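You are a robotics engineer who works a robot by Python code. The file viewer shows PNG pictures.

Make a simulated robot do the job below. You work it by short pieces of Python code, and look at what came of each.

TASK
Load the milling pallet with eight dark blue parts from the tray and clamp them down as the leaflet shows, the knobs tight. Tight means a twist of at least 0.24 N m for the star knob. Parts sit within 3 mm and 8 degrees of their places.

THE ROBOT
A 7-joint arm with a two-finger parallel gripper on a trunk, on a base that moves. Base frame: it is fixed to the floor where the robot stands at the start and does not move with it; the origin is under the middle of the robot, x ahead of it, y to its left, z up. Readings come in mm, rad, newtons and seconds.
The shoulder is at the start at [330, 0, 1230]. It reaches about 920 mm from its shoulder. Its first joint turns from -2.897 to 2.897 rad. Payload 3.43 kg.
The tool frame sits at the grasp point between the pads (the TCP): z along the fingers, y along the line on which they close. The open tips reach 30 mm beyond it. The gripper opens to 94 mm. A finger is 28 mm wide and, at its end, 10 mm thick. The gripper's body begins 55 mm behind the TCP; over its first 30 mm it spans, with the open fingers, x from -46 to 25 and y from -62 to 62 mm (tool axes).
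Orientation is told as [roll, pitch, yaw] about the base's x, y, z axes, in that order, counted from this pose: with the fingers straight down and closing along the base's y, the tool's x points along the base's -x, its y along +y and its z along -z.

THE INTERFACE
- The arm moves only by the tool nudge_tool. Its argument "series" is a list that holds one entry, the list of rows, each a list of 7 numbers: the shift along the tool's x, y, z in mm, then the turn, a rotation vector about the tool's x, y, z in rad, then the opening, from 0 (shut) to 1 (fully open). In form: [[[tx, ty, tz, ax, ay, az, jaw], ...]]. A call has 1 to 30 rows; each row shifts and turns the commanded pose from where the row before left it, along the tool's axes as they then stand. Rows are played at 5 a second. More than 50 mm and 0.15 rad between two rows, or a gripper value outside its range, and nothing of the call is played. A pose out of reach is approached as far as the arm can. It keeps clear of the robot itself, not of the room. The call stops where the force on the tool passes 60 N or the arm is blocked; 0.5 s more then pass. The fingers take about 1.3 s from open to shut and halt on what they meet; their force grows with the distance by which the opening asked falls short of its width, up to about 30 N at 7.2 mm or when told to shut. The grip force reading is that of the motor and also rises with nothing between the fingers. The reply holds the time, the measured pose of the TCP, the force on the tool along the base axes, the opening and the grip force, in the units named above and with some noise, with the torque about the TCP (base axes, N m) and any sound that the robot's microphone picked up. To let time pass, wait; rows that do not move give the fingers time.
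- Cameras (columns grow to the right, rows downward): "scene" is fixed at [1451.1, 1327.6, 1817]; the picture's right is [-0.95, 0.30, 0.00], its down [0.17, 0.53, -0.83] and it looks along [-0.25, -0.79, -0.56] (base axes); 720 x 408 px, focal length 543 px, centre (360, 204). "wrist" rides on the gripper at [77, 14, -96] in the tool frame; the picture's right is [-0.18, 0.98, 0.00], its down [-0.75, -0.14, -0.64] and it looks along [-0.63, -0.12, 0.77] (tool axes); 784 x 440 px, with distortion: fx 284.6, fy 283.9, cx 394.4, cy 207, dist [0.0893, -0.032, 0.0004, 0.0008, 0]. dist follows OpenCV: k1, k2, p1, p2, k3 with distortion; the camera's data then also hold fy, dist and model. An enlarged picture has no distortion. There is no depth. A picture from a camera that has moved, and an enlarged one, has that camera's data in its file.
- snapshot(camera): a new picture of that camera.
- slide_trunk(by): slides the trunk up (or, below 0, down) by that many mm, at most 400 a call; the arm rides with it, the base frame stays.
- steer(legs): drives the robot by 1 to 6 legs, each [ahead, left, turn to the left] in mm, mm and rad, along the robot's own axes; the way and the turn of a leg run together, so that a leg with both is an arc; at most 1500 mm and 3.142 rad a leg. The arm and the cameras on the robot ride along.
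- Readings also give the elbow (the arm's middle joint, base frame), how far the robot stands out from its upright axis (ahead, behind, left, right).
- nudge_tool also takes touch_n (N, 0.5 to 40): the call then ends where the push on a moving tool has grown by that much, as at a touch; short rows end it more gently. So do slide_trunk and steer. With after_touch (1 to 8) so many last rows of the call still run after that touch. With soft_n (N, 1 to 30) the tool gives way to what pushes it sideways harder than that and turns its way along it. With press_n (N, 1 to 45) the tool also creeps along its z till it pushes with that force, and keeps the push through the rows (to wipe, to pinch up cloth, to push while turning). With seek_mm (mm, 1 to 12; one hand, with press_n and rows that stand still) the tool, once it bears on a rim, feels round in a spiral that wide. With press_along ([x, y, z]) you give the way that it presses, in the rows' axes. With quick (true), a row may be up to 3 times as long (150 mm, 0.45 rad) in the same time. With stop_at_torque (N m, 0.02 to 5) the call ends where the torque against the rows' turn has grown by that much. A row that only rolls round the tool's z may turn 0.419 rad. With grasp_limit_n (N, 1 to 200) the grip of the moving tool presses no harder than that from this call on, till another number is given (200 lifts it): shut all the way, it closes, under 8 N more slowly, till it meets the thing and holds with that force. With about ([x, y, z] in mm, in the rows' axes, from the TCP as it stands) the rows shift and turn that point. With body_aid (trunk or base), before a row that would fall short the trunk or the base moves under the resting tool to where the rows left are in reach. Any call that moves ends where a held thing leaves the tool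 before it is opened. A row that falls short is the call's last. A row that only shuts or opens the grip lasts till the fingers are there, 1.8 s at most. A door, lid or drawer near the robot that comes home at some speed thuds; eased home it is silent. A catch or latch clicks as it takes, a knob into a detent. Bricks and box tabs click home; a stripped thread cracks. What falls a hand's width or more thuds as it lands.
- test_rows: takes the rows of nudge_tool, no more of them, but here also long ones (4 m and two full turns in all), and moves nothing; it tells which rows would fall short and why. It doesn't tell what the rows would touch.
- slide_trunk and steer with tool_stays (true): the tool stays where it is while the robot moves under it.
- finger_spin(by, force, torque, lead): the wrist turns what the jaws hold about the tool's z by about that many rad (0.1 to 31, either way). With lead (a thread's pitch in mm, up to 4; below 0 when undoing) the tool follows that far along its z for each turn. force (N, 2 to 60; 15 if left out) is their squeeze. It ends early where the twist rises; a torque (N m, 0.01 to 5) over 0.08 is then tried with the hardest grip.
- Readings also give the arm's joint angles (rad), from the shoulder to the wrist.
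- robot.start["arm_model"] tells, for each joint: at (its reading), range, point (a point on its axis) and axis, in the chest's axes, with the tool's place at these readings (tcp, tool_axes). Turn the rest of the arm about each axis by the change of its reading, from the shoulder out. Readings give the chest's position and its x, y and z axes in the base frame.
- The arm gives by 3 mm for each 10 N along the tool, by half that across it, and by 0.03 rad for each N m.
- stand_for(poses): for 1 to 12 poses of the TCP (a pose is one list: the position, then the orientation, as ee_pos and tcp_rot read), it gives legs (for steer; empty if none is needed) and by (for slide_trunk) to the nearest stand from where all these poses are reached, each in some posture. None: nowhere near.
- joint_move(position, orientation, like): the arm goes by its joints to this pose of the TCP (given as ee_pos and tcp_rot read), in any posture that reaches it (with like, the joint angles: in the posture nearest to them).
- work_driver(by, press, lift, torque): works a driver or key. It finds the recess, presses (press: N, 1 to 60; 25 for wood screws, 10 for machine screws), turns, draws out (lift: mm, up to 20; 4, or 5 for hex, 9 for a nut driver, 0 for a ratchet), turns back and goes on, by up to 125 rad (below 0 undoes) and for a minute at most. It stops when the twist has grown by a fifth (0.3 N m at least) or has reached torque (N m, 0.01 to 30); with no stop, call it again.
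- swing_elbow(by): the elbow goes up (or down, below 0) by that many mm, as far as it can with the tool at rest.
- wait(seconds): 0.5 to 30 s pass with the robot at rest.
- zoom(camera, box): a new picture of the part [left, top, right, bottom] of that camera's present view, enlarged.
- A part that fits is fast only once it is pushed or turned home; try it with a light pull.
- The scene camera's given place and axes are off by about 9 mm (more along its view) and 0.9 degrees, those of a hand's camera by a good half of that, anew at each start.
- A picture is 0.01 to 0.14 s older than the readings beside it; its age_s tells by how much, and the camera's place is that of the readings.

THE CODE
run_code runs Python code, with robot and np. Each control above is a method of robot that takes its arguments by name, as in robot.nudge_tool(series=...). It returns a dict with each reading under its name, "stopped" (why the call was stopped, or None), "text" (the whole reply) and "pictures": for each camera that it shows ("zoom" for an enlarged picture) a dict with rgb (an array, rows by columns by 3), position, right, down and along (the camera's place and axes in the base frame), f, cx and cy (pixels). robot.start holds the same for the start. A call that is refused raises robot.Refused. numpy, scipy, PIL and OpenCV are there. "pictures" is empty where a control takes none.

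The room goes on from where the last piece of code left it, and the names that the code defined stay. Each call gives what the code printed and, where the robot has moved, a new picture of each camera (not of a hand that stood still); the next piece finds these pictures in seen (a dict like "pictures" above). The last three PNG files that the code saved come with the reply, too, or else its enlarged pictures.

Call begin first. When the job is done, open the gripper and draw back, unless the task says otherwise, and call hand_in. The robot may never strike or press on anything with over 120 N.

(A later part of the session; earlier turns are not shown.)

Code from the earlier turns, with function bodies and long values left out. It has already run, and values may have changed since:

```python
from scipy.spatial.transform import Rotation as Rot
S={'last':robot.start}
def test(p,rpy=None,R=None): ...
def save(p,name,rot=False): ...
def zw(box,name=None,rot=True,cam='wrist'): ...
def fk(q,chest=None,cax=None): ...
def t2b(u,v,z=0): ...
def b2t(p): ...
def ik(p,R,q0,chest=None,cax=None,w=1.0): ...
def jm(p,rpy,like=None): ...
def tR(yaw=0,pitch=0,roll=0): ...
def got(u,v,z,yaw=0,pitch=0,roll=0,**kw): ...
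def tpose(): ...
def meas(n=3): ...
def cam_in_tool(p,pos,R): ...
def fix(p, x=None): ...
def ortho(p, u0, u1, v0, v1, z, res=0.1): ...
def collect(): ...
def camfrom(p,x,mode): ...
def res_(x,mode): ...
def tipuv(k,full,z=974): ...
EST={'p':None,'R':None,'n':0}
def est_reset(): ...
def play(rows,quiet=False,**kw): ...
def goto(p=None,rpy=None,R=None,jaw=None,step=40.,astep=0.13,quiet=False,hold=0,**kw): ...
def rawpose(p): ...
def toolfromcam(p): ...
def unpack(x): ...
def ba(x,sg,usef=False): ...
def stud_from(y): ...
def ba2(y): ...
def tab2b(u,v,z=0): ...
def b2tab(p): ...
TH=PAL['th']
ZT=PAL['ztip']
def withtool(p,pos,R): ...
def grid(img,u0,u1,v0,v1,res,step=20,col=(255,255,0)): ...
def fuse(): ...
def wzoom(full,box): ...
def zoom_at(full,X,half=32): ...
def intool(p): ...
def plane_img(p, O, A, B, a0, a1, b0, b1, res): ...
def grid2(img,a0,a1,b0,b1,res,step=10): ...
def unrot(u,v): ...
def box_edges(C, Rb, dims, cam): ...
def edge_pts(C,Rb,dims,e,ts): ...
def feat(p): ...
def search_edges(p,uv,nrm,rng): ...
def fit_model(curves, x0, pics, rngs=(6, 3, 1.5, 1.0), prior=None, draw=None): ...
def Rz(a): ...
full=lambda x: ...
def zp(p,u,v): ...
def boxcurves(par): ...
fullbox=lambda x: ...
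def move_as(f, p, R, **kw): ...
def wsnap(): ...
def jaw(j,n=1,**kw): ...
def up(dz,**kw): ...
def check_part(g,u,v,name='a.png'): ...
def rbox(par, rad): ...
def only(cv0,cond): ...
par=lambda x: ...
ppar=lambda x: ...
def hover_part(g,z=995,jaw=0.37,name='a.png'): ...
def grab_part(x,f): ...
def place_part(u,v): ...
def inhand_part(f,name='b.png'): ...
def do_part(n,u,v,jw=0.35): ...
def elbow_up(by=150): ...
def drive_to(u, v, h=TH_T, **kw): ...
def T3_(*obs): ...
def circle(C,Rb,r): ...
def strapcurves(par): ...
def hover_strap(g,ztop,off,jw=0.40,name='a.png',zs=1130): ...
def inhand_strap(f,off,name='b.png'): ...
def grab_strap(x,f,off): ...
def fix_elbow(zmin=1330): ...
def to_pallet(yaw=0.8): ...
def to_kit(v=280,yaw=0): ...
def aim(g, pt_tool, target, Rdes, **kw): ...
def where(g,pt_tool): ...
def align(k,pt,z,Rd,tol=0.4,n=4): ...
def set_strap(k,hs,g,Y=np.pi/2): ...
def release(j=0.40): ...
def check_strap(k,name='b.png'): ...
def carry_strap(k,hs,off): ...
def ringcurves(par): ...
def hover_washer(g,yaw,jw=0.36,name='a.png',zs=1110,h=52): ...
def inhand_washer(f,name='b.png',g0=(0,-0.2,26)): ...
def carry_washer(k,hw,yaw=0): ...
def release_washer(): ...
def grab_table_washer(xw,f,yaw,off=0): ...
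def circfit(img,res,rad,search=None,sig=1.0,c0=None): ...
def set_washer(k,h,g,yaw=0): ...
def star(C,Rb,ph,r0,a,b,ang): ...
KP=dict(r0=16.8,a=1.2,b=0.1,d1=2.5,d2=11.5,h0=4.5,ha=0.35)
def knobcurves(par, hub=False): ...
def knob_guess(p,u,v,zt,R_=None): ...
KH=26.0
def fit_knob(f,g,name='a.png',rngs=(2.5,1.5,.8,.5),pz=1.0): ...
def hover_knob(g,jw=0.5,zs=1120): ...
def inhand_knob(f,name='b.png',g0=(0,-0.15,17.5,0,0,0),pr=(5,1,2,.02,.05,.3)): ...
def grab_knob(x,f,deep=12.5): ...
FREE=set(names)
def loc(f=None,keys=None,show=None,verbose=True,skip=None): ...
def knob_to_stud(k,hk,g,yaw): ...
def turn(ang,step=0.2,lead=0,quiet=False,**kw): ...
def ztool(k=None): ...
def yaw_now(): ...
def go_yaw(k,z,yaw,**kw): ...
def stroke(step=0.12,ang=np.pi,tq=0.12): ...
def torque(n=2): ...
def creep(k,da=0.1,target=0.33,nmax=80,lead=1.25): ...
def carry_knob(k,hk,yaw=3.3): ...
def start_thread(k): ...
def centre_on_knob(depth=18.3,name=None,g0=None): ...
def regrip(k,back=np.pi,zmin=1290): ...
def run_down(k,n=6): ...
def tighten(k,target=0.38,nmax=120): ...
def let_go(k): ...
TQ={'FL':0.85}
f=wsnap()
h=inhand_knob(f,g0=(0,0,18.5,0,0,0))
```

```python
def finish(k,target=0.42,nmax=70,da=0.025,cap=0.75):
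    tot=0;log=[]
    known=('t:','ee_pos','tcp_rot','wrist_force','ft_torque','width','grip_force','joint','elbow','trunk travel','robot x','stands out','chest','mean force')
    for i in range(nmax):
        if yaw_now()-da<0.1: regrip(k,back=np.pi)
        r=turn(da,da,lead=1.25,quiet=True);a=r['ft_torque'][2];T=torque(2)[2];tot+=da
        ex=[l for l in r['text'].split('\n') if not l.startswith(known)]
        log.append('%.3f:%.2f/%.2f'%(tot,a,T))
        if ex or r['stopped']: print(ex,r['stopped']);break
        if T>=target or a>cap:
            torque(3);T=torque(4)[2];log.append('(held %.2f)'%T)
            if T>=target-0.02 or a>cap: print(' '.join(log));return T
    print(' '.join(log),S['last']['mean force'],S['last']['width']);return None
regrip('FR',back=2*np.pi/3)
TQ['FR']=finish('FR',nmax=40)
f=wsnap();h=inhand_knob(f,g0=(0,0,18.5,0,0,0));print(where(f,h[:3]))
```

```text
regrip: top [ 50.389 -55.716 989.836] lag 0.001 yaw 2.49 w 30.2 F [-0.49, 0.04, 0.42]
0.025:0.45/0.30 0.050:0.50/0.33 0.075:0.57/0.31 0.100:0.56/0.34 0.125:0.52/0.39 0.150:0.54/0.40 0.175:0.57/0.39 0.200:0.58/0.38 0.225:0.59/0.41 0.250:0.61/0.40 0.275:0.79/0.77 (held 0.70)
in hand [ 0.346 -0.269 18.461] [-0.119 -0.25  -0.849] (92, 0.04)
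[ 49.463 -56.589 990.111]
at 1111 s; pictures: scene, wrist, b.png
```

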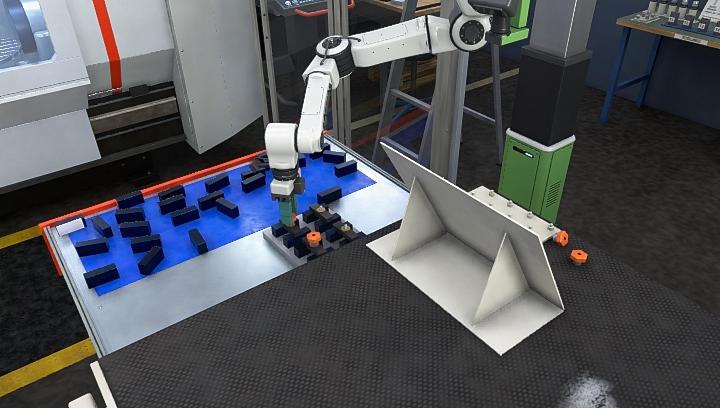

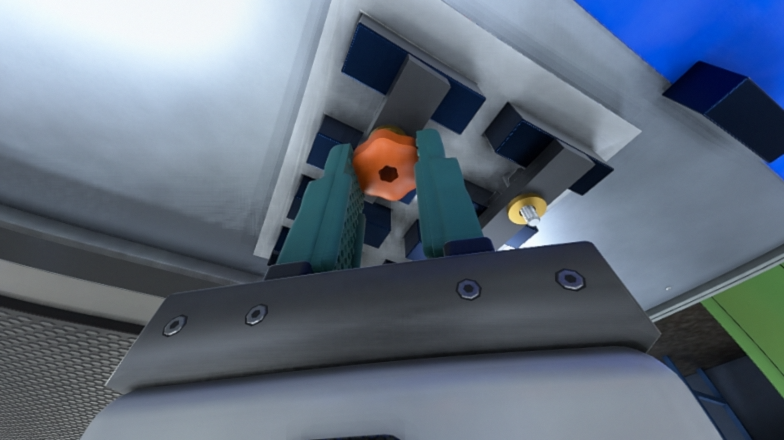

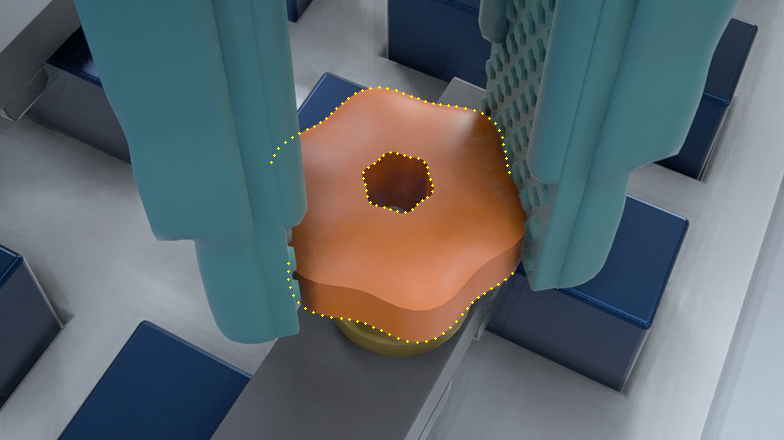

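```python
log=[];tot=0
for i in range(10):
    r=turn(-0.015,0.015,lead=1.25,quiet=True);a=r['ft_torque'][2];T=torque(3)[2];tot-=0.015
    log.append('%.3f:%.2f/%.2f'%(tot,a,T))
print(' '.join(log));print('held',torque(4),torque(4))
f=wsnap();h=inhand_knob(f,g0=(0,0,18.5,0,0,0))
TQ['FR']=finish('FR',target=0.5,nmax=20,da=0.015)
```

```text
(est off by [-0.02  -0.131  0.023] [0.001 0.001 0.03 ] )
-0.015:0.38/0.29 -0.030:0.07/0.03 -0.045:-0.37/-0.31 -0.060:-0.53/-0.36 -0.075:-0.51/-0.35 -0.090:-0.44/-0.36 -0.105:-0.53/-0.36 -0.120:-0.52/-0.37 -0.135:-0.44/-0.37 -0.150:-0.51/-0.36
held [ 0.013  0.    -0.3  ] [ 0.005 -0.025 -0.302]
in hand [ 0.243 -0.27  18.483] [-0.141 -0.383 -0.01 ] (92, 0.04)
  (est off by [ 0.077 -0.    -0.004] [-0.   -0.   -0.03] )
0.015:0.18/0.21 0.030:0.44/0.38 0.045:0.55/0.38 0.060:0.56/0.39 0.075:0.53/0.39 0.090:0.54/0.39 0.105:0.57/0.39 0.120:0.57/0.39 0.135:0.52/0.58 (held 0.55)
at 1150 s; pictures: scene, wrist, b.png
```

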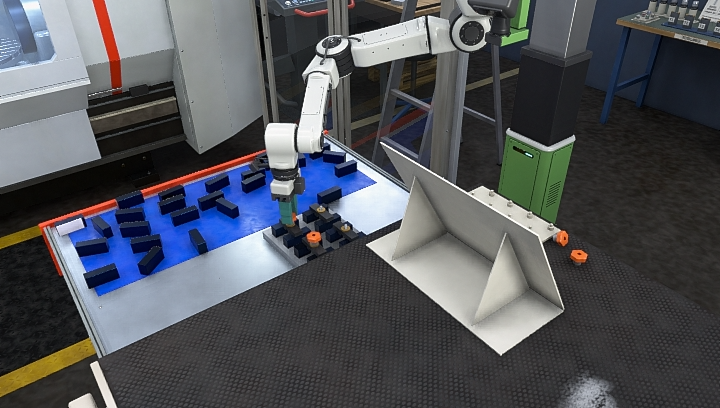

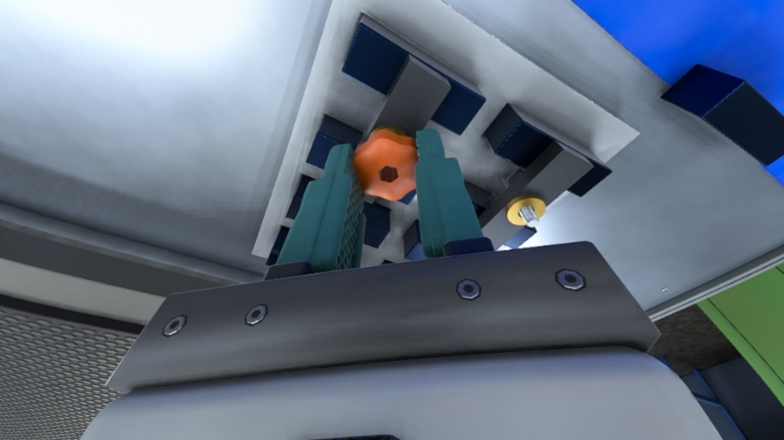

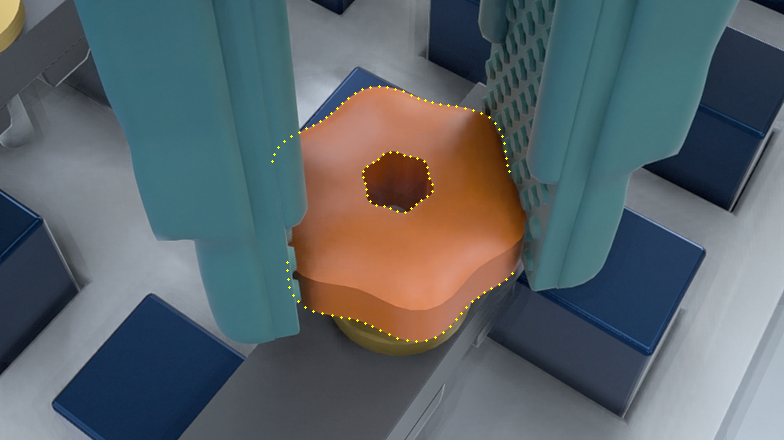

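```python
let_go('FR')
to_kit(400)
print(b2t(S['last']['elbow']))
got(-347,534,1110,0,jaw=0.6,quiet=True,hold=2)
f=wsnap();zz=zoom_at(f,t2b(-347,534,1022),70)
x,i=knob_guess(zz,-347,534,1026.5);print(x,i)
ph=(x[2]+np.pi/6)%(np.pi/3)-np.pi/6
xk,f=hover_knob([x[0],x[1],1026.5,ph],jw=0.47,zs=1100)
```

```text
knob top [ 50.026 -56.381 990.384]
base(table) [-595.803 -171.208    0.   ] 0.332 tcp [-325.536  -68.058 1179.   ] None
base(table) [-605.49   398.431    0.   ] 0.342 tcp [-317.863  501.688 1179.2  ] None
[-543.073  241.658 1386.8  ]
[-349.546  535.312    0.428] (87, 0.24)
knob [-350.075  535.252 1025.817    0.347] (104, 0.02)
at 1167 s; pictures: scene, wrist, b.png, a.png
```

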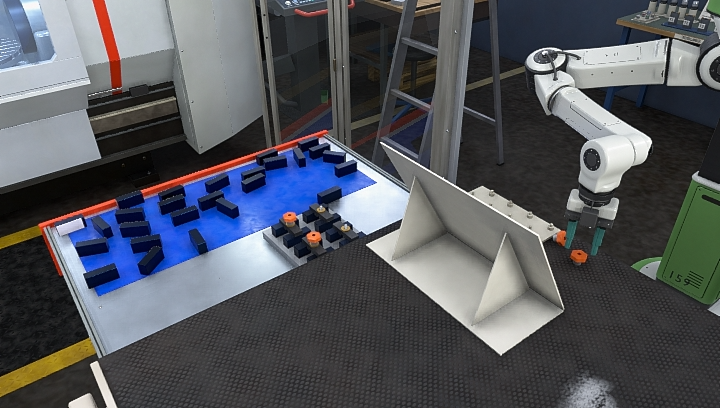

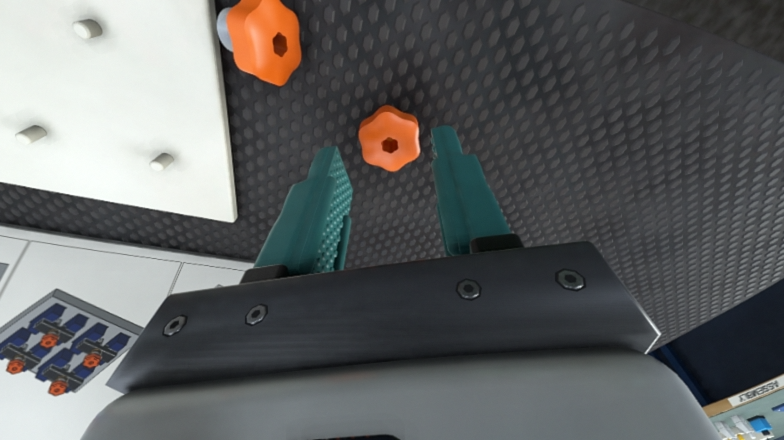

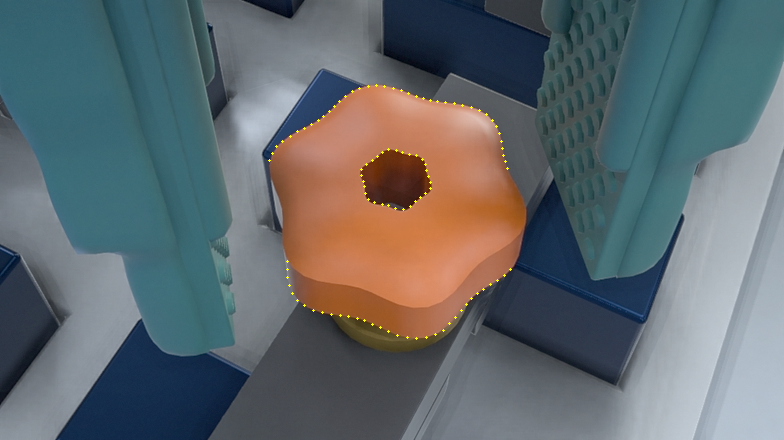

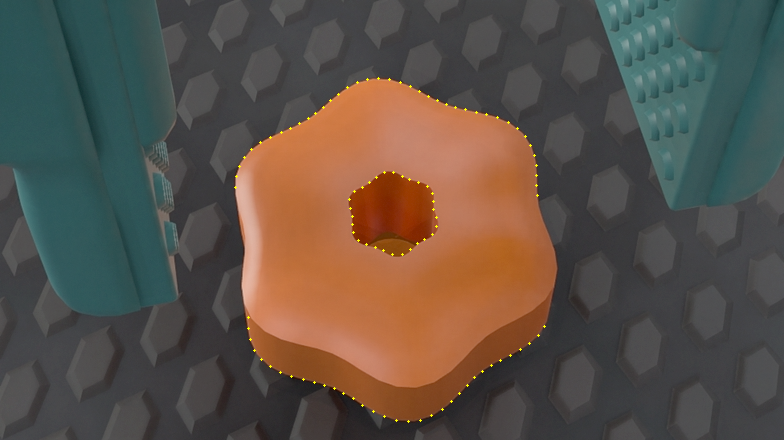

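```python
hk=grab_knob(xk,f)
pt,g=carry_knob('NL',hk)
dz=where(g,pt)[2]-ZT
ok=start_thread('NL') if dz<-4.5 else None
```

```text
in hand [-0.052  0.665 18.792] [-0.008 -0.008  0.203] (104, 0.02)
in hand [-0.462 -0.153 18.443] [-0.007 -0.011  0.206] (104, 0.02)
in hand [ 0.214 -0.244 17.915] [-0.008 -0.011 -0.073] (104, 0.02)
t 1171.6 pos [700.1, 550.4, 1043.7] rot [-0.002, 0.0, 0.707] F [0.2, -0.8, 0.1] T [-0.02, -0.02, 0.04] w 30.1 gf 29.8 stop None
    mean force: [0.1, 0.16, -0.02] | joints allow a turn about the tool's z of: [2.269, -4.189]
in hand [ 0.483 -0.326 17.682] [-0.045 -0.403  0.088] (83, 0.02)
base(table) [-601.087 -167.854    0.   ] 0.335 tcp [-339.802  -63.369 1180.6  ] None
base(table) [-398.728 -169.429    0.   ] 0.339 tcp [-139.556  -70.364 1180.9  ] None
[0.71, 1.532, -1.906, 2.028, 1.381, -1.286, -1.976] [-226.789 -222.253 1378.1  ]
loc ['NR', 'NL'] shift [-0.108  0.005 -0.681] chi 1.5 tool [ -50.245   56.615 1051.416] ypr [-2990.236     1.351    -0.712]
in hand [ 0.333 -0.354 17.859] [-0.197  0.077  0.02 ] (90, 0.05)
loc ['NR'] shift [ 0.105 -0.018 -0.007] chi 0.2 tool [ -50.549   54.905 1021.659] ypr [-2979.872     2.48     -0.965]
  off [-0.29  -0.716  2.996]
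loc ['NR'] shift [ 0.23   0.027 -0.074] chi 0.5 tool [ -50.437   55.134 1021.564] ypr [-2979.729     2.412    -1.052]
  off [-0.181 -0.483  2.901]
loc ['NR'] shift [ 0.222 -0.05  -0.005] chi 0.5 tool [ -50.43    55.179 1021.634] ypr [-2979.739     2.404    -1.025]
  off [-0.175 -0.44   2.97 ]
loc ['NR'] shift [-0.211  0.036  0.014] chi 0.4 tool [ -50.329   56.789 1021.269] ypr [-2979.781     2.702    -1.115]
  off [-0.062  1.176  2.605]
loc ['NR'] shift [-0.252  0.928 -0.772] chi 2.5 tool [ -50.708   55.944 1020.949] ypr [-2980.343     2.201    -1.821]
  off [-0.467  0.358  2.286]
loc ['NR'] shift [-0.793  0.196  0.002] chi 1.7 tool [ -50.015   55.571 1012.559] ypr [-2981.462     1.792    -0.461]
hub at touch [ 0.218 -0.077 -6.105] [-1.6, -0.4, 1.3]
t 1201.4 pos [1148.9, 209.3, 1011.4] rot [0.001, 0.0, 0.533] F [-0.3, 2.4, 5.3] T [-0.07, 0.09, 0.05] w 30.1 gf 30.8 stop None
    joints allow a turn about the tool's z of: [2.269, -4.189]
[-292.62  -184.954 1183.2  ]
t 1204.0 pos [1149.0, 209.4, 1011.4] rot [-0.003, 0.002, 0.532] F [-1.0, -0.7, -1.8] T [-0.04, 0.06, 0.03] w 30.1 gf 30.2 stop stopped in row 10: the force on the tool changed by as much as was asked; the commanded pose now lies on the row's line, as far along as the tool got
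    joints allow a turn about the tool's z of: [2.269, -4.189] | stopped in row 10: the force on the tool changed by as much as was asked; the commanded pose now lies on the row's line, as far along as the tool got
pull test: caught True rise 0.0
at 1204 s; pictures: scene, wrist, b.png, a.png
```

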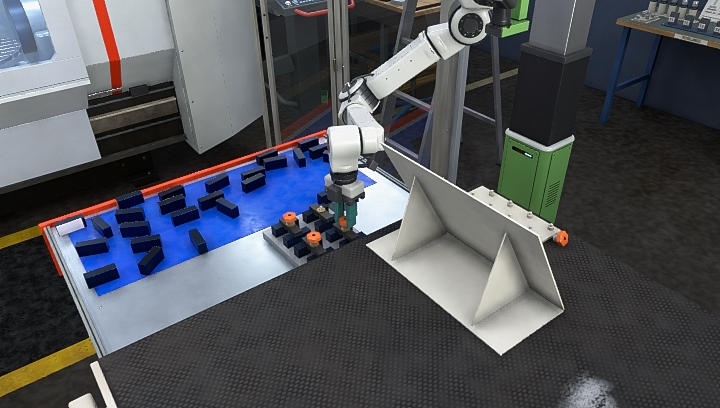

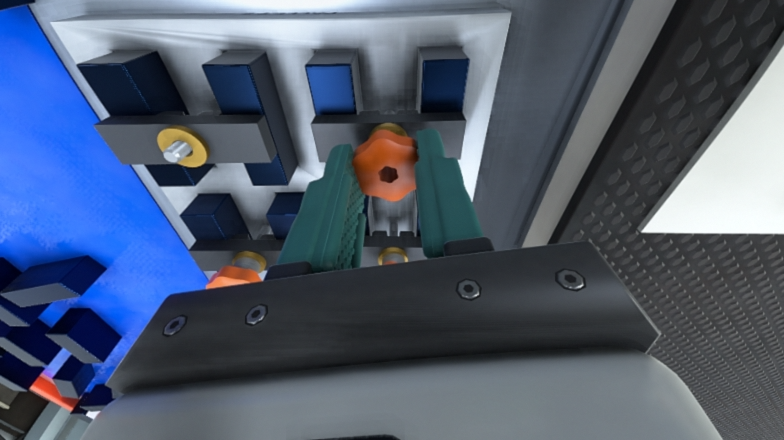

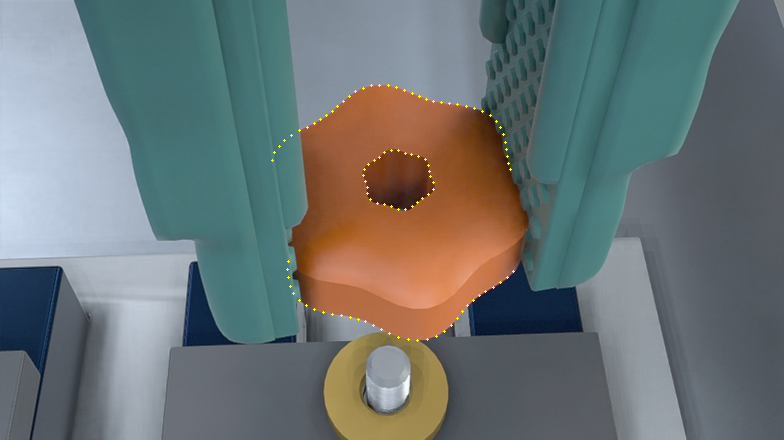

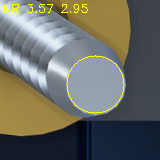

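```python
def run_down(k,n=6):
    for i in range(n):
        regrip(k,zmin=1350);r=stroke(step=0.16 if i<4 else 0.11,tq=0.17)
        if r['stopped'] or r['ft_torque'][2]>0.11: break
run_down('NL',6)
```

```text
elbow [-210.471 -204.716 1377.4  ]
regrip: top [-50.041  56.775 994.246] lag 0.001 yaw 3.31 w 30.5 F [-0.4, -0.09, 0.62]
stroke end yaw 0.17 F [-1.7, -0.1, 0.7] T [0.02, 0.01, 0.01] w 30.5 elbow z 1276.8
regrip: top [-50.433  56.34  992.809] lag -0.0 yaw 3.31 w 30.2 F [-0.7, 0.69, 0.26]
stroke end yaw 0.16 F [3.1, 4.3, -1.0] T [0.05, -0.11, -0.02] w 30.2 elbow z 1281.1
regrip: top [-49.776  56.513 992.614] lag 0.005 yaw 3.31 w 30.5 F [1.57, 1.33, 0.04]
stroke end yaw 0.17 F [3.0, -0.5, 0.0] T [-0.01, -0.05, 0.04] w 30.5 elbow z 1275.6
regrip: top [-49.933  56.385 992.86 ] lag 0.007 yaw 3.3 w 30.5 F [-0.51, -0.42, 0.01]
stroke end yaw 0.16 F [2.0, 3.0, -0.1] T [-0.03, 0.05, 0.02] w 30.5 elbow z 1287.6
regrip: top [-49.668  55.625 992.435] lag 0.003 yaw 3.29 w 30.7 F [0.87, -0.01, -0.12]
stroke end yaw 0.15 F [0.8, 2.0, 0.0] T [-0.03, -0.01, -0.01] w 30.7 elbow z 1283.4
regrip: top [-49.549  56.348 989.502] lag 0.004 yaw 3.3 w 30.2 F [1.0, -0.34, 0.01]
stroke end yaw 0.15 F [-1.1, -0.1, -0.5] T [0.01, -0.03, 0.04] w 30.2 elbow z 1284.4
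at 1290 s; pictures: scene, wrist, b.png
```

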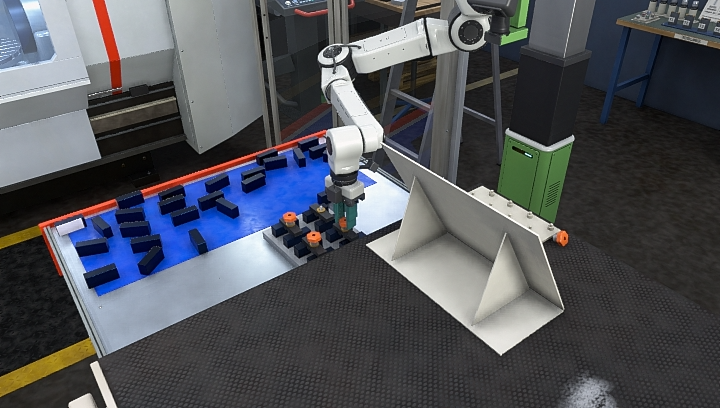

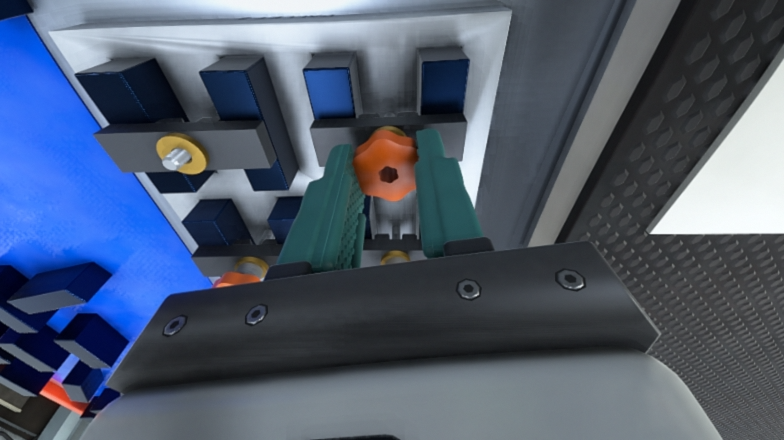

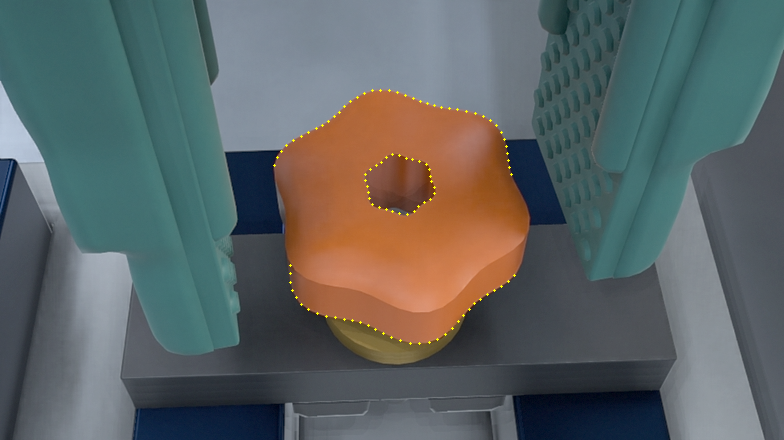

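```python
def tighten(k,nmax=140):
    tot=0;log=[];hist=[0.05]
    known=('t:','ee_pos','tcp_rot','wrist_force','ft_torque','width','grip_force','joint','elbow','trunk travel','robot x','stands out','chest','mean force')
    for i in range(nmax):
        lvl=np.mean(hist[-2:]);da=0.15 if lvl<0.12 else (0.07 if lvl<0.2 else 0.02)
        if yaw_now()-da<0.1 or S['last']['elbow'][2]<1220: regrip(k,back=np.pi/3*np.floor((3.5-yaw_now())/(np.pi/3)),zmin=1350)
        r=turn(da,da,lead=1.25,quiet=True);a=r['ft_torque'][2];T=torque(2)[2];tot+=da;hist.append(T)
        ex=[l for l in r['text'].split('\n') if not l.startswith(known)]
        log.append('%.2f:%.2f/%.2f'%(tot,a,T))
        if ex or r['stopped']: print(ex,r['stopped']);break
        if T>=0.47 or a>0.8:
            torque(4);T=torque(4)[2];log.append('(held %.2f)'%T)
            if T>=0.45 or a>0.8: print(' '.join(log));return T
    print(' '.join(log),S['last']['mean force'],S['last']['width']);return None
TQ['NL']=tighten('NL')
f=wsnap();h=inhand_knob(f,g0=(0,0,18.5,0,0,0));print(where(f,h[:3]),b2t(S['last']['elbow']))
```

```text
regrip: top [-49.641  56.415 990.515] lag 0.004 yaw 3.29 w 30.3 F [0.18, -0.4, -0.03]
regrip: top [-49.354  56.031 990.673] lag 0.001 yaw 3.28 w 30.5 F [-0.56, -0.37, 0.05]
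0.15:0.06/-0.01 0.30:0.06/0.01 0.45:0.04/-0.03 0.60:0.07/0.02 0.75:0.08/-0.01 0.90:0.05/-0.03 1.05:0.04/0.03 1.20:0.04/-0.00 1.35:0.06/-0.01 1.50:0.04/0.02 1.65:0.05/0.02 1.80:0.03/0.02 1.95:0.10/0.04 2.10:0.09/0.01 2.25:0.09/0.04 2.40:0.10/0.01 2.55:0.08/0.05 2.70:0.11/0.04 2.85:0.13/0.03 3.00:0.17/0.06 3.15:0.18/0.07 3.30:0.21/0.10 3.45:0.19/0.11 3.60:0.26/0.11 3.75:0.23/0.08 3.90:0.24/0.12 4.05:0.29/0.09 4.20:0.32/0.13 4.35:0.34/0.13 4.42:0.25/0.13 4.49:0.30/0.12 4.56:0.26/0.14 4.63:0.33/0.11 4.70:0.34/0.14 4.77:0.32/0.13 4.84:0.41/0.17 4.91:0.44/0.17 4.98:0.32/0.12 5.05:0.59/0.64 (held 0.56)
in hand [ 0.711 -0.287 18.292] [-0.044 -0.258 -0.634] (87, 0.03)
[-49.119  55.405 989.657] [-227.958 -215.493 1322.4  ]
at 1374 s; pictures: scene, wrist, b.png
```

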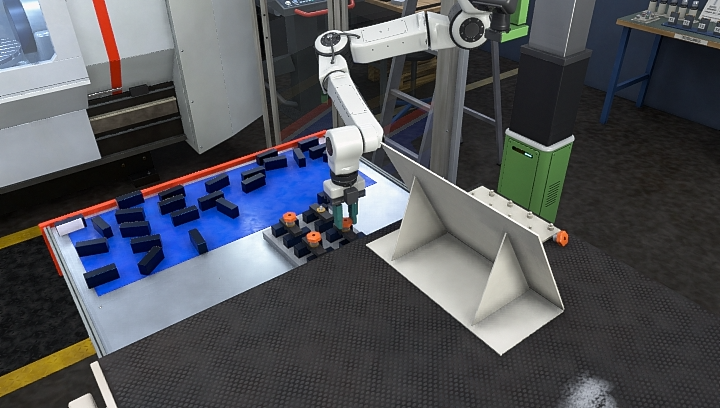

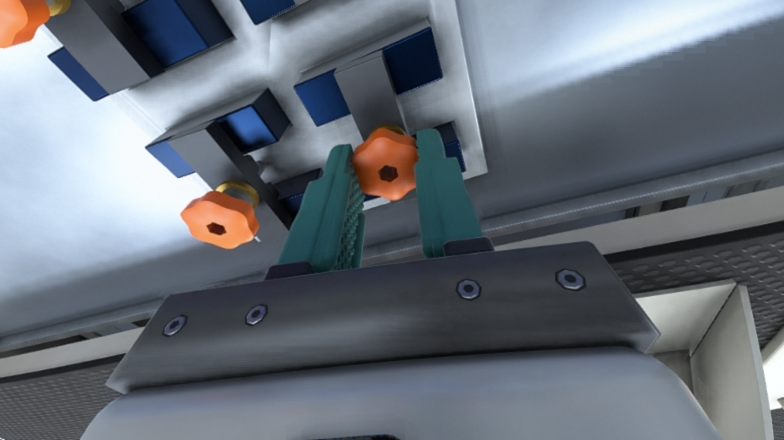

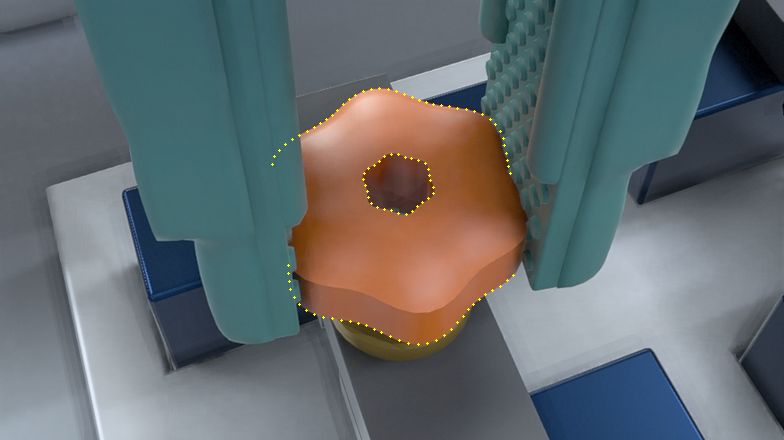

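```python
let_go('NL')
to_kit(330)
got(-350,480,1085,0,0.15,jaw=1.0,quiet=True,hold=3)
f=wsnap();L1=zoom_at(f,t2b(-382,470,1018),75)
got(-382,480,1080,-1.57,0.0,quiet=True,hold=3);print(S['last']['joint angles'],b2t(S['last']['elbow']))
f=wsnap();L2=zoom_at(f,t2b(-382,470,1018),65)
got(-382,500,1075,-1.57,-0.3,quiet=True,hold=3)
f=wsnap();L3=zoom_at(f,t2b(-382,470,1018),65)
save(L1,'a.png',True);save(L2,'b.png',True);save(L3,'c.png',True)
```

```text
knob top [-48.92   56.503 990.036]
base(table) [-594.458 -168.608    0.   ] 0.334 tcp [-330.355  -65.258 1179.7  ] None
base(table) [-604.22   334.551    0.   ] 0.334 tcp [-323.052  434.744 1179.6  ] None
[1.192, 1.274, -1.883, 2.496, 1.147, -1.628, 2.882] [-564.1    189.315 1282.8  ]
  (est off by [ 2.128 -3.474  1.3  ] [0.001 0.033 0.001] )
at 1394 s; pictures: scene, wrist, a.png, b.png, c.png
```

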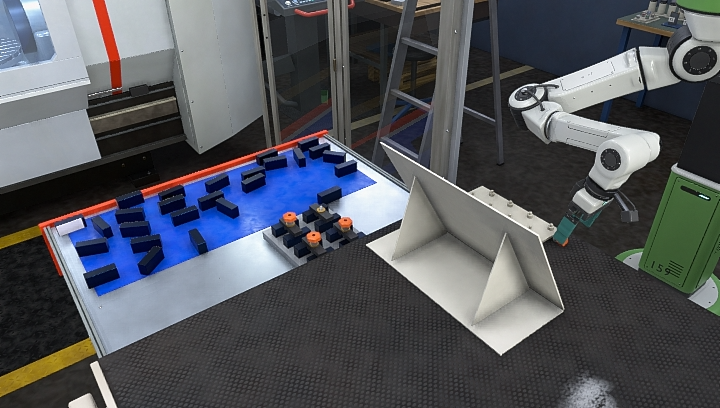

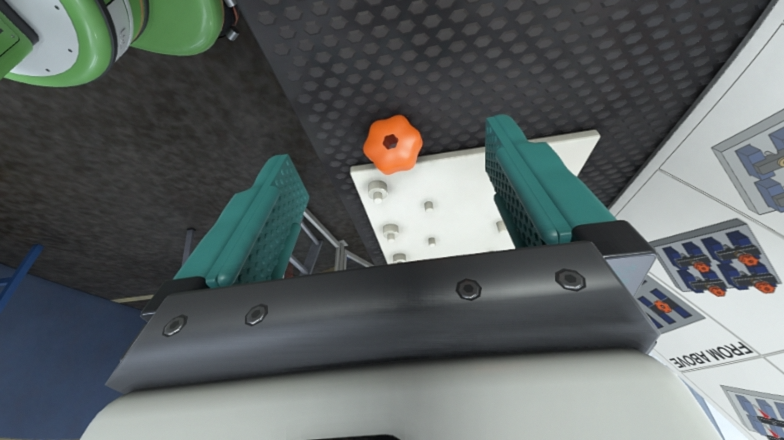

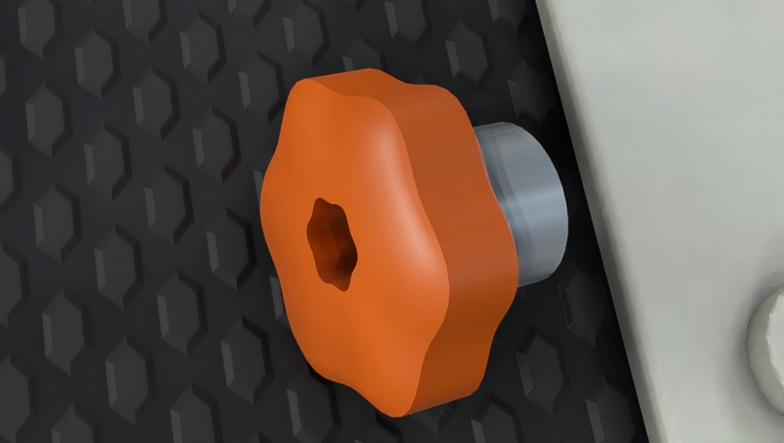

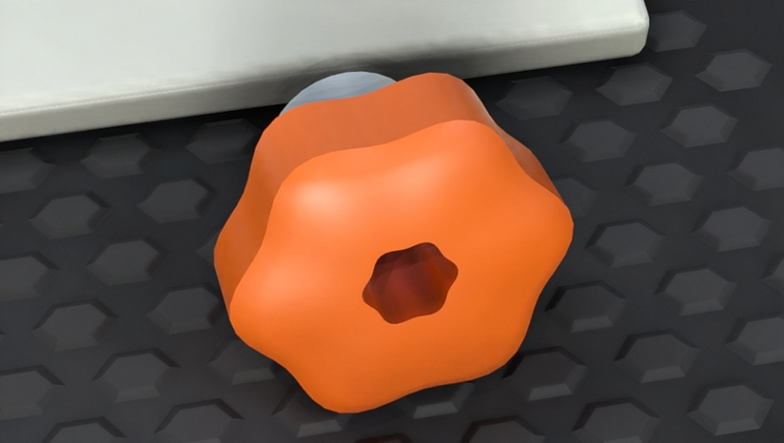

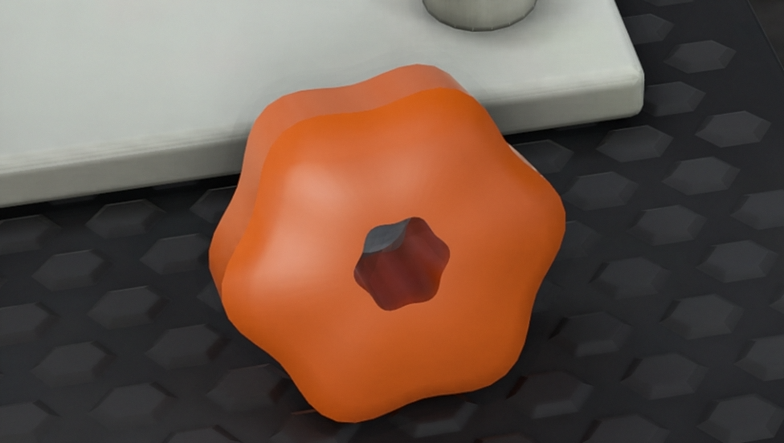

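```python
def lying(x): return (t2b(*x[:3]),Rz(TH+x[3])@Rot.from_rotvec([0,x[4],0]).as_matrix(),-1,x[5],KP)
print(T3_((L1,332,244),(L2,410,283),(L3,402,264)))
c0=T3_((L1,332,244),(L2,410,283),(L3,402,264))[0]
xl,i=fit_model(knobcurves(lying),[*c0,np.pi/2+0.08,1.1,np.pi/6],[L1,L2,L3],rngs=(3,2,1.2,.7),prior=[5,5,5,.3,.3,.3],draw='a.png');print(xl,np.degrees(xl[3:]),i)
got(-382,480,1120,-1.2,0,quiet=True);got(-370,480,1130,0,0,quiet=True);got(-370,480,1130,1.6,0,quiet=True)
drive_to(-680,380);fix_elbow(1350)
print(test(t2b(-382,500,1080),R=tR(xl[3],0.55)))
```

```text
(array([-382.21 ,  476.846, 1018.46 ]), [0.51, 0.34, 0.67])
[-382.39   476.892 1017.889    1.668    1.121    0.515] [95.583 64.239 29.514] (294, 0.13)
base(table) [-679.835  376.573    0.   ] 0.33 tcp [-445.485  527.656 1131.   ] None
every row is in reach
at 1402 s; pictures: scene, wrist, a.png
```

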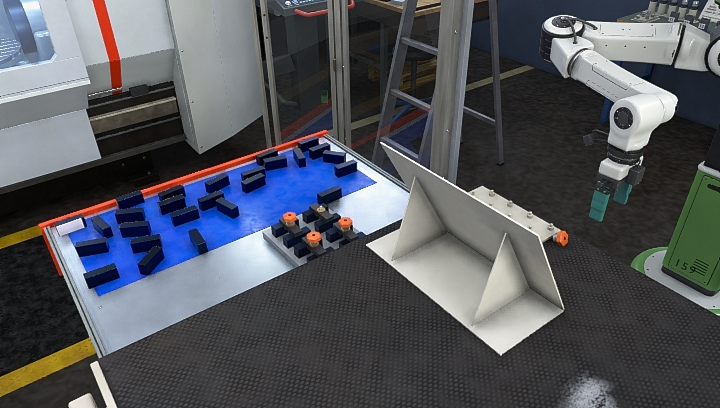

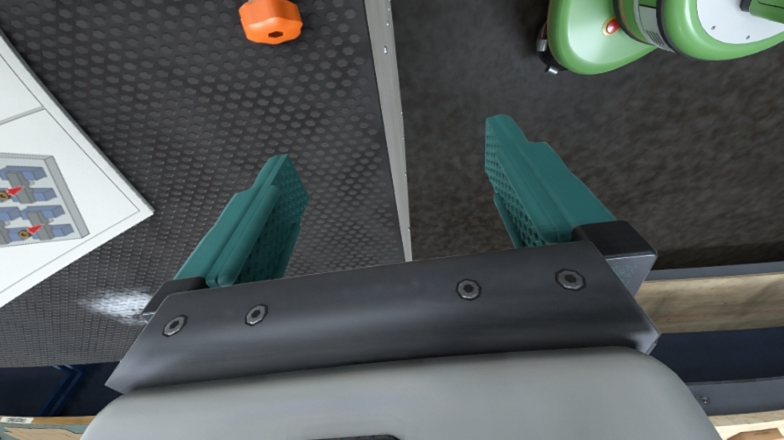

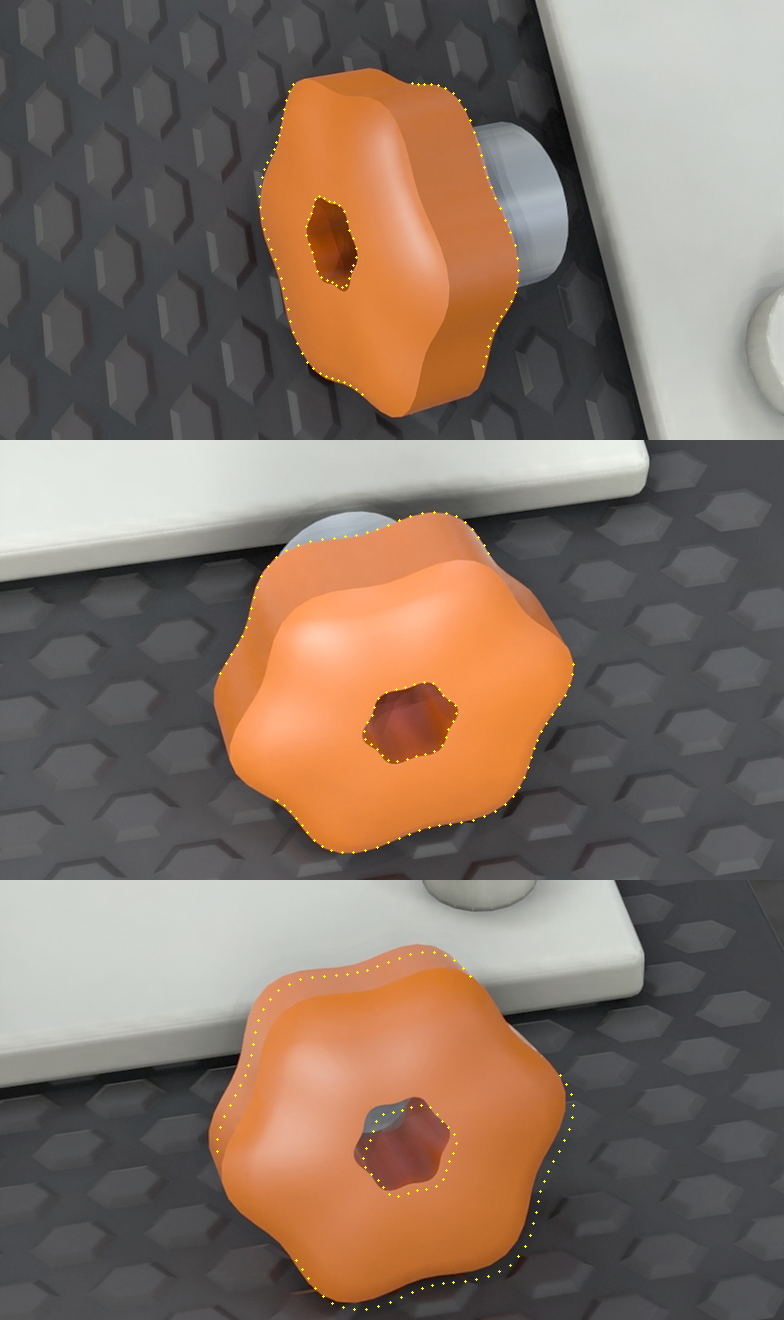

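```python
AL=0.5;CP=np.array([-2,0,22.])
def lying_centre(x):
    C,Rb,*_=lying(x);return C-6.6*Rb[:,2]
Rg=tR(xl[3],AL);Cb=lying_centre(xl);print(b2t(Cb))
p_grip=Cb-Rg@CP
goto(p_grip-Rg[:,2]*75,R=Rg,jaw=0.52,quiet=True)
r=goto(p_grip-Rg[:,2]*30,R=Rg,quiet=True,step=10,hold=2);print(r['joint angles'],b2t(r['elbow']))
f=wsnap();L4=zoom_at(f,Cb,75)
x2,i=fit_model(knobcurves(lying),xl,[L4],rngs=(2,1.2,.7),prior=[3,3,0.3,.02,.01,.02],draw='a.png');print(x2,i)
```

```text
[-381.812  470.976 1015.021]
[0.796, 1.569, -2.114, 2.243, 1.124, -1.646, -0.164] [-516.803  298.21  1379.6  ]
[-382.22   477.11  1017.77     1.676    1.094    0.519] (104, 0.15)
at 1405 s; pictures: scene, wrist, a.png
```

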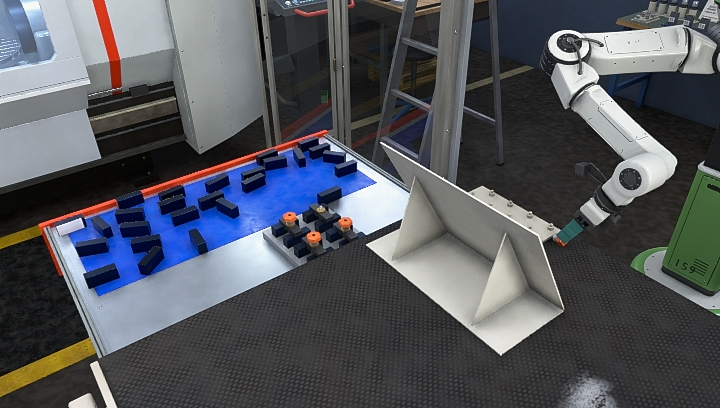

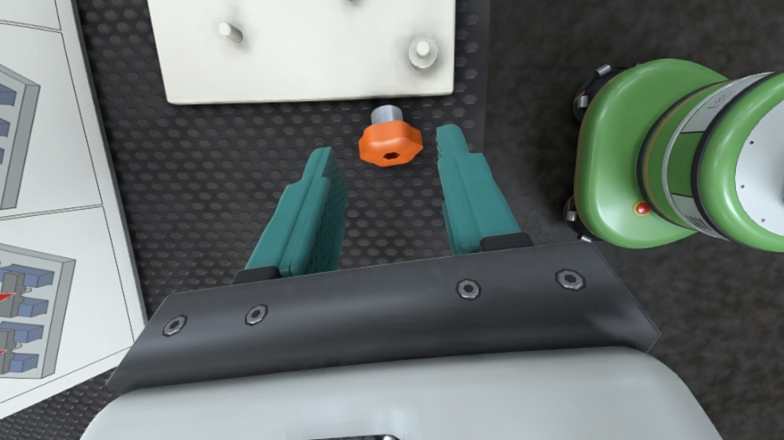

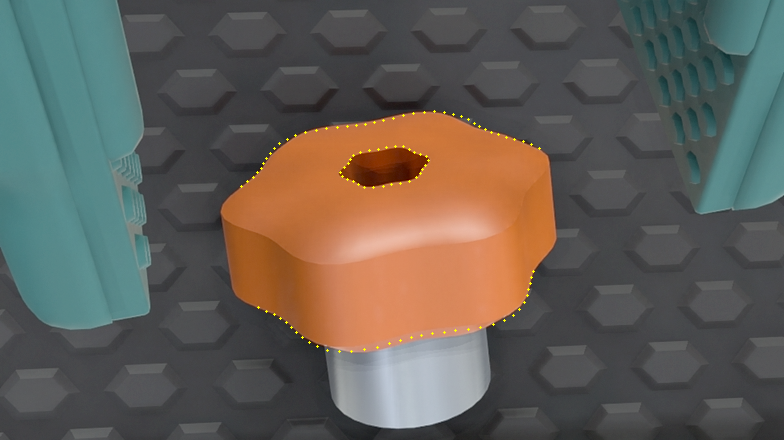

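```python
xl=(xl+x2)/2;Rg=tR(xl[3],AL);Cb=lying_centre(x2)
r=move_as(f,Cb-Rg@CP,Rg,step=3,touch_n=4)
def inhand_lying(f,x0,name='b.png'):
    zz=intool(wzoom(f,(305,85,475,215)))
    par=lambda x:(np.array(x[:3]),Rot.from_rotvec([x[3],0,0]).as_matrix()@Rot.from_rotvec([0,x[4],0]).as_matrix(),1,x[5],KP)
    x,i=fit_model(knobcurves(par),x0,[zz],rngs=(2.5,1.5,.8,.5),prior=[4,1,2,.03,.1,.1],draw=name)
    print('in hand',x[:3],np.degrees(x[3:]),i);return x
if not r['stopped']:
    r=jaw(0,3)
    up(12,step=4,quiet=True);up(45,step=15,hold=2,quiet=True)
    b=xl[4]-AL;Rk=Rot.from_rotvec([0,b,0]).as_matrix()
    print('axis in tool',Rg.T@(-lying(xl)[1][:,2]),Rk[:,2])
    f=wsnap();hl=inhand_lying(f,[*(CP-6.6*Rk[:,2]),0,b,np.pi/6]);print(S['last']['width'])
```

```text
t 1407.5 pos [687.8, 486.3, 1035.8] rot [0.006, 0.505, 2.039] F [-0.2, -0.5, -0.6] T [-0.04, -0.01, 0.0] w 49.5 gf 0.0 stop None
    joints allow a turn about the tool's z of: [3.316, -2.967]
t 1408.7 pos [687.7, 486.6, 1035.8] rot [0.001, 0.51, 2.037] F [0.0, 0.2, 0.4] T [-0.02, 0.02, 0.01] w 34.6 gf 30.4 stop None
    mean force: [0.22, 0.52, 0.3] | joints allow a turn about the tool's z of: [3.316, -2.967]
axis in tool [ 0.571 -0.     0.821] [0.571 0.    0.821]
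in hand [-6.538 -0.565 17.768] [ 0.502 32.09  28.763] (103, 0.16)
34.6
at 1411 s; pictures: scene, wrist, b.png
```

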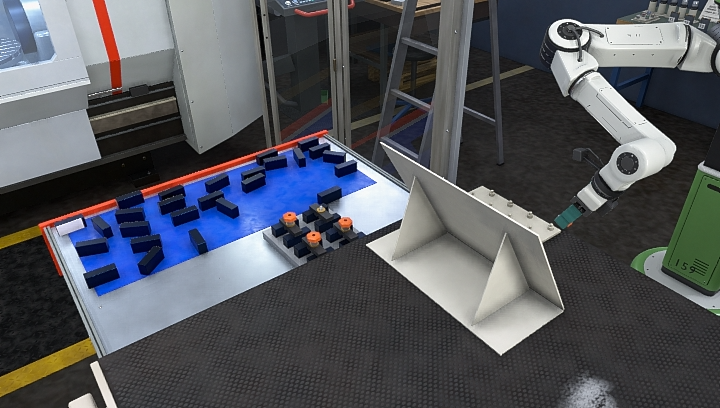

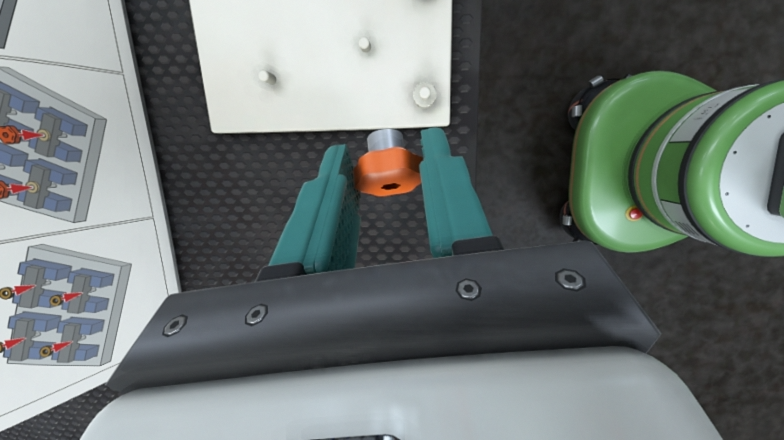

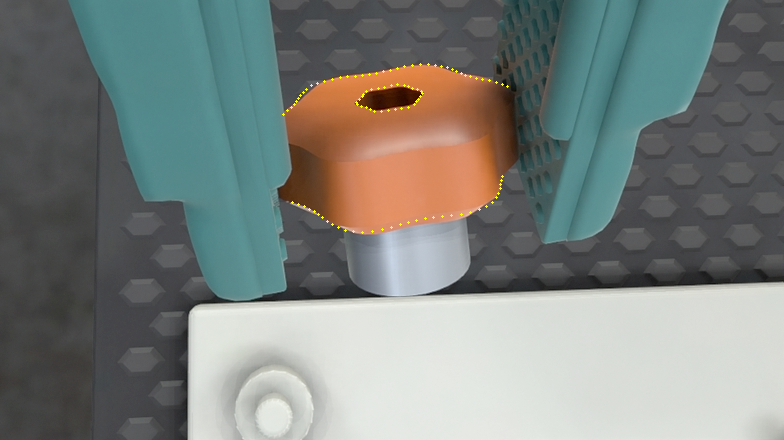

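```python
b=np.radians(34);axk=np.array([np.sin(b),0,np.cos(b)]);hub=np.array([-6.2,-0.4,17.3])+KH*axk
Rp=tR(1.6,-b);print(Rp@axk)
p_put=t2b(-340,600,1000)-Rp@hub
print(test(p_put+[0,0,70],R=Rp))
goto(p_put+[0,0,75],R=tR(1.6,0),quiet=True)
r=goto(p_put+[0,0,70],R=Rp,quiet=True);print(r['joint angles'],b2t(r['elbow']))
r=goto(p_put+[0,0,8],quiet=True,step=10,hold=1);print(r['joint angles'],b2t(r['elbow']))
f=wsnap();hl2=inhand_lying(f,hl)
r=goto(p_put+[0,0,-4],step=0.8,touch_n=3)
print('hub',where(wsnap(),hub))
p=zw([560,230,680,320],'a.png',False,cam='scene')
```

```text
[ 0.  0. -1.]
every row is in reach
[1.094, 1.227, -1.641, 2.087, 1.6, -1.204, -0.695] [-607.678  257.193 1275.   ]
[1.1, 1.138, -1.737, 2.014, 1.503, -1.162, -0.764] [-614.607  269.895 1241.2  ]
in hand [-6.636 -0.446 17.779] [ 0.538 32.523 27.296] (104, 0.15)
t 1419.9 pos [688.4, 600.7, 1036.4] rot [-0.006, -0.596, 1.969] F [-0.3, 0.8, 0.8] T [0.03, 0.04, 0.0] w 34.6 gf 30.3 stop stopped in row 16: the force on the tool changed by as much as was asked; the commanded pose now lies on the row's line, as far along as the tool got
    joints allow a turn about the tool's z of: [3.84, -2.094] | stopped in row 16: the force on the tool changed by as much as was asked; the commanded pose now lies on the row's line, as far along as the tool got
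hub [-340.583  601.612  999.844]
at 1420 s; pictures: scene, wrist, b.png, a.png
```

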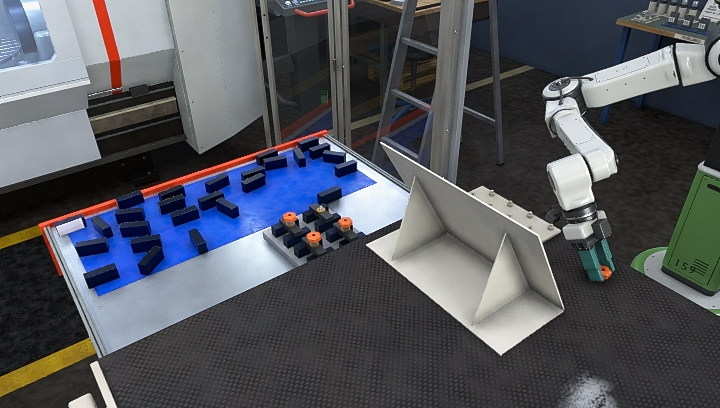

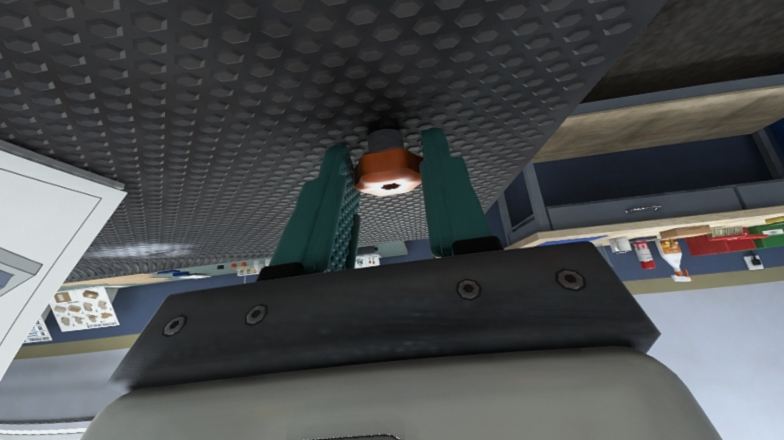

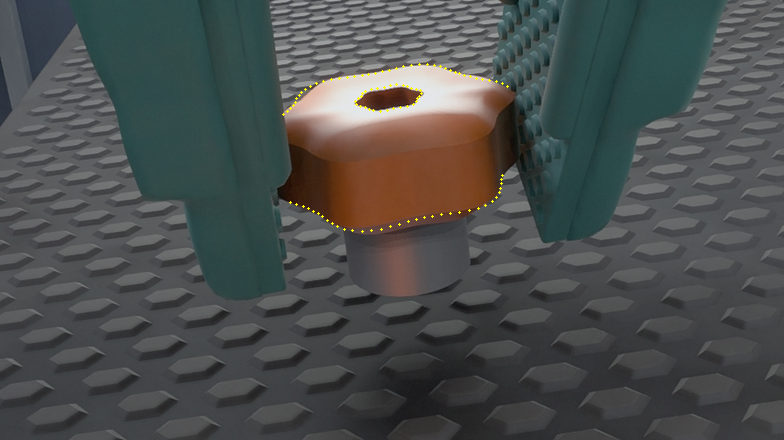

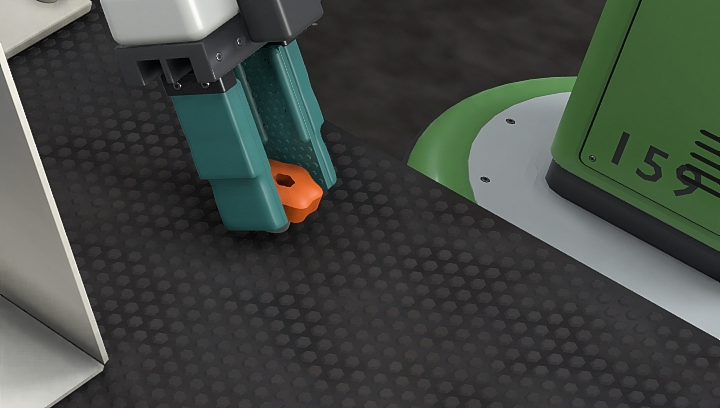

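```python
play([[0,0,0,0,0,0,j] for j in (0.33,0.36,0.39,0.42,0.45,0.5,0.55,0.55,0.55)],quiet=True)
up(20,step=5,quiet=True);up(50,step=20,quiet=True)
got(-340,601,1120,1.6,0,quiet=True);fix_elbow(1340)
ph=1.6+np.pi/6-2*np.pi/3
xk,f=hover_knob([-340.5,601.3,1026,ph],jw=0.47,zs=1100)
```

```text
knob [-341.606  599.156 1026.442    0.025] (104, 0.02)
at 1431 s; pictures: scene, wrist, a.png
```

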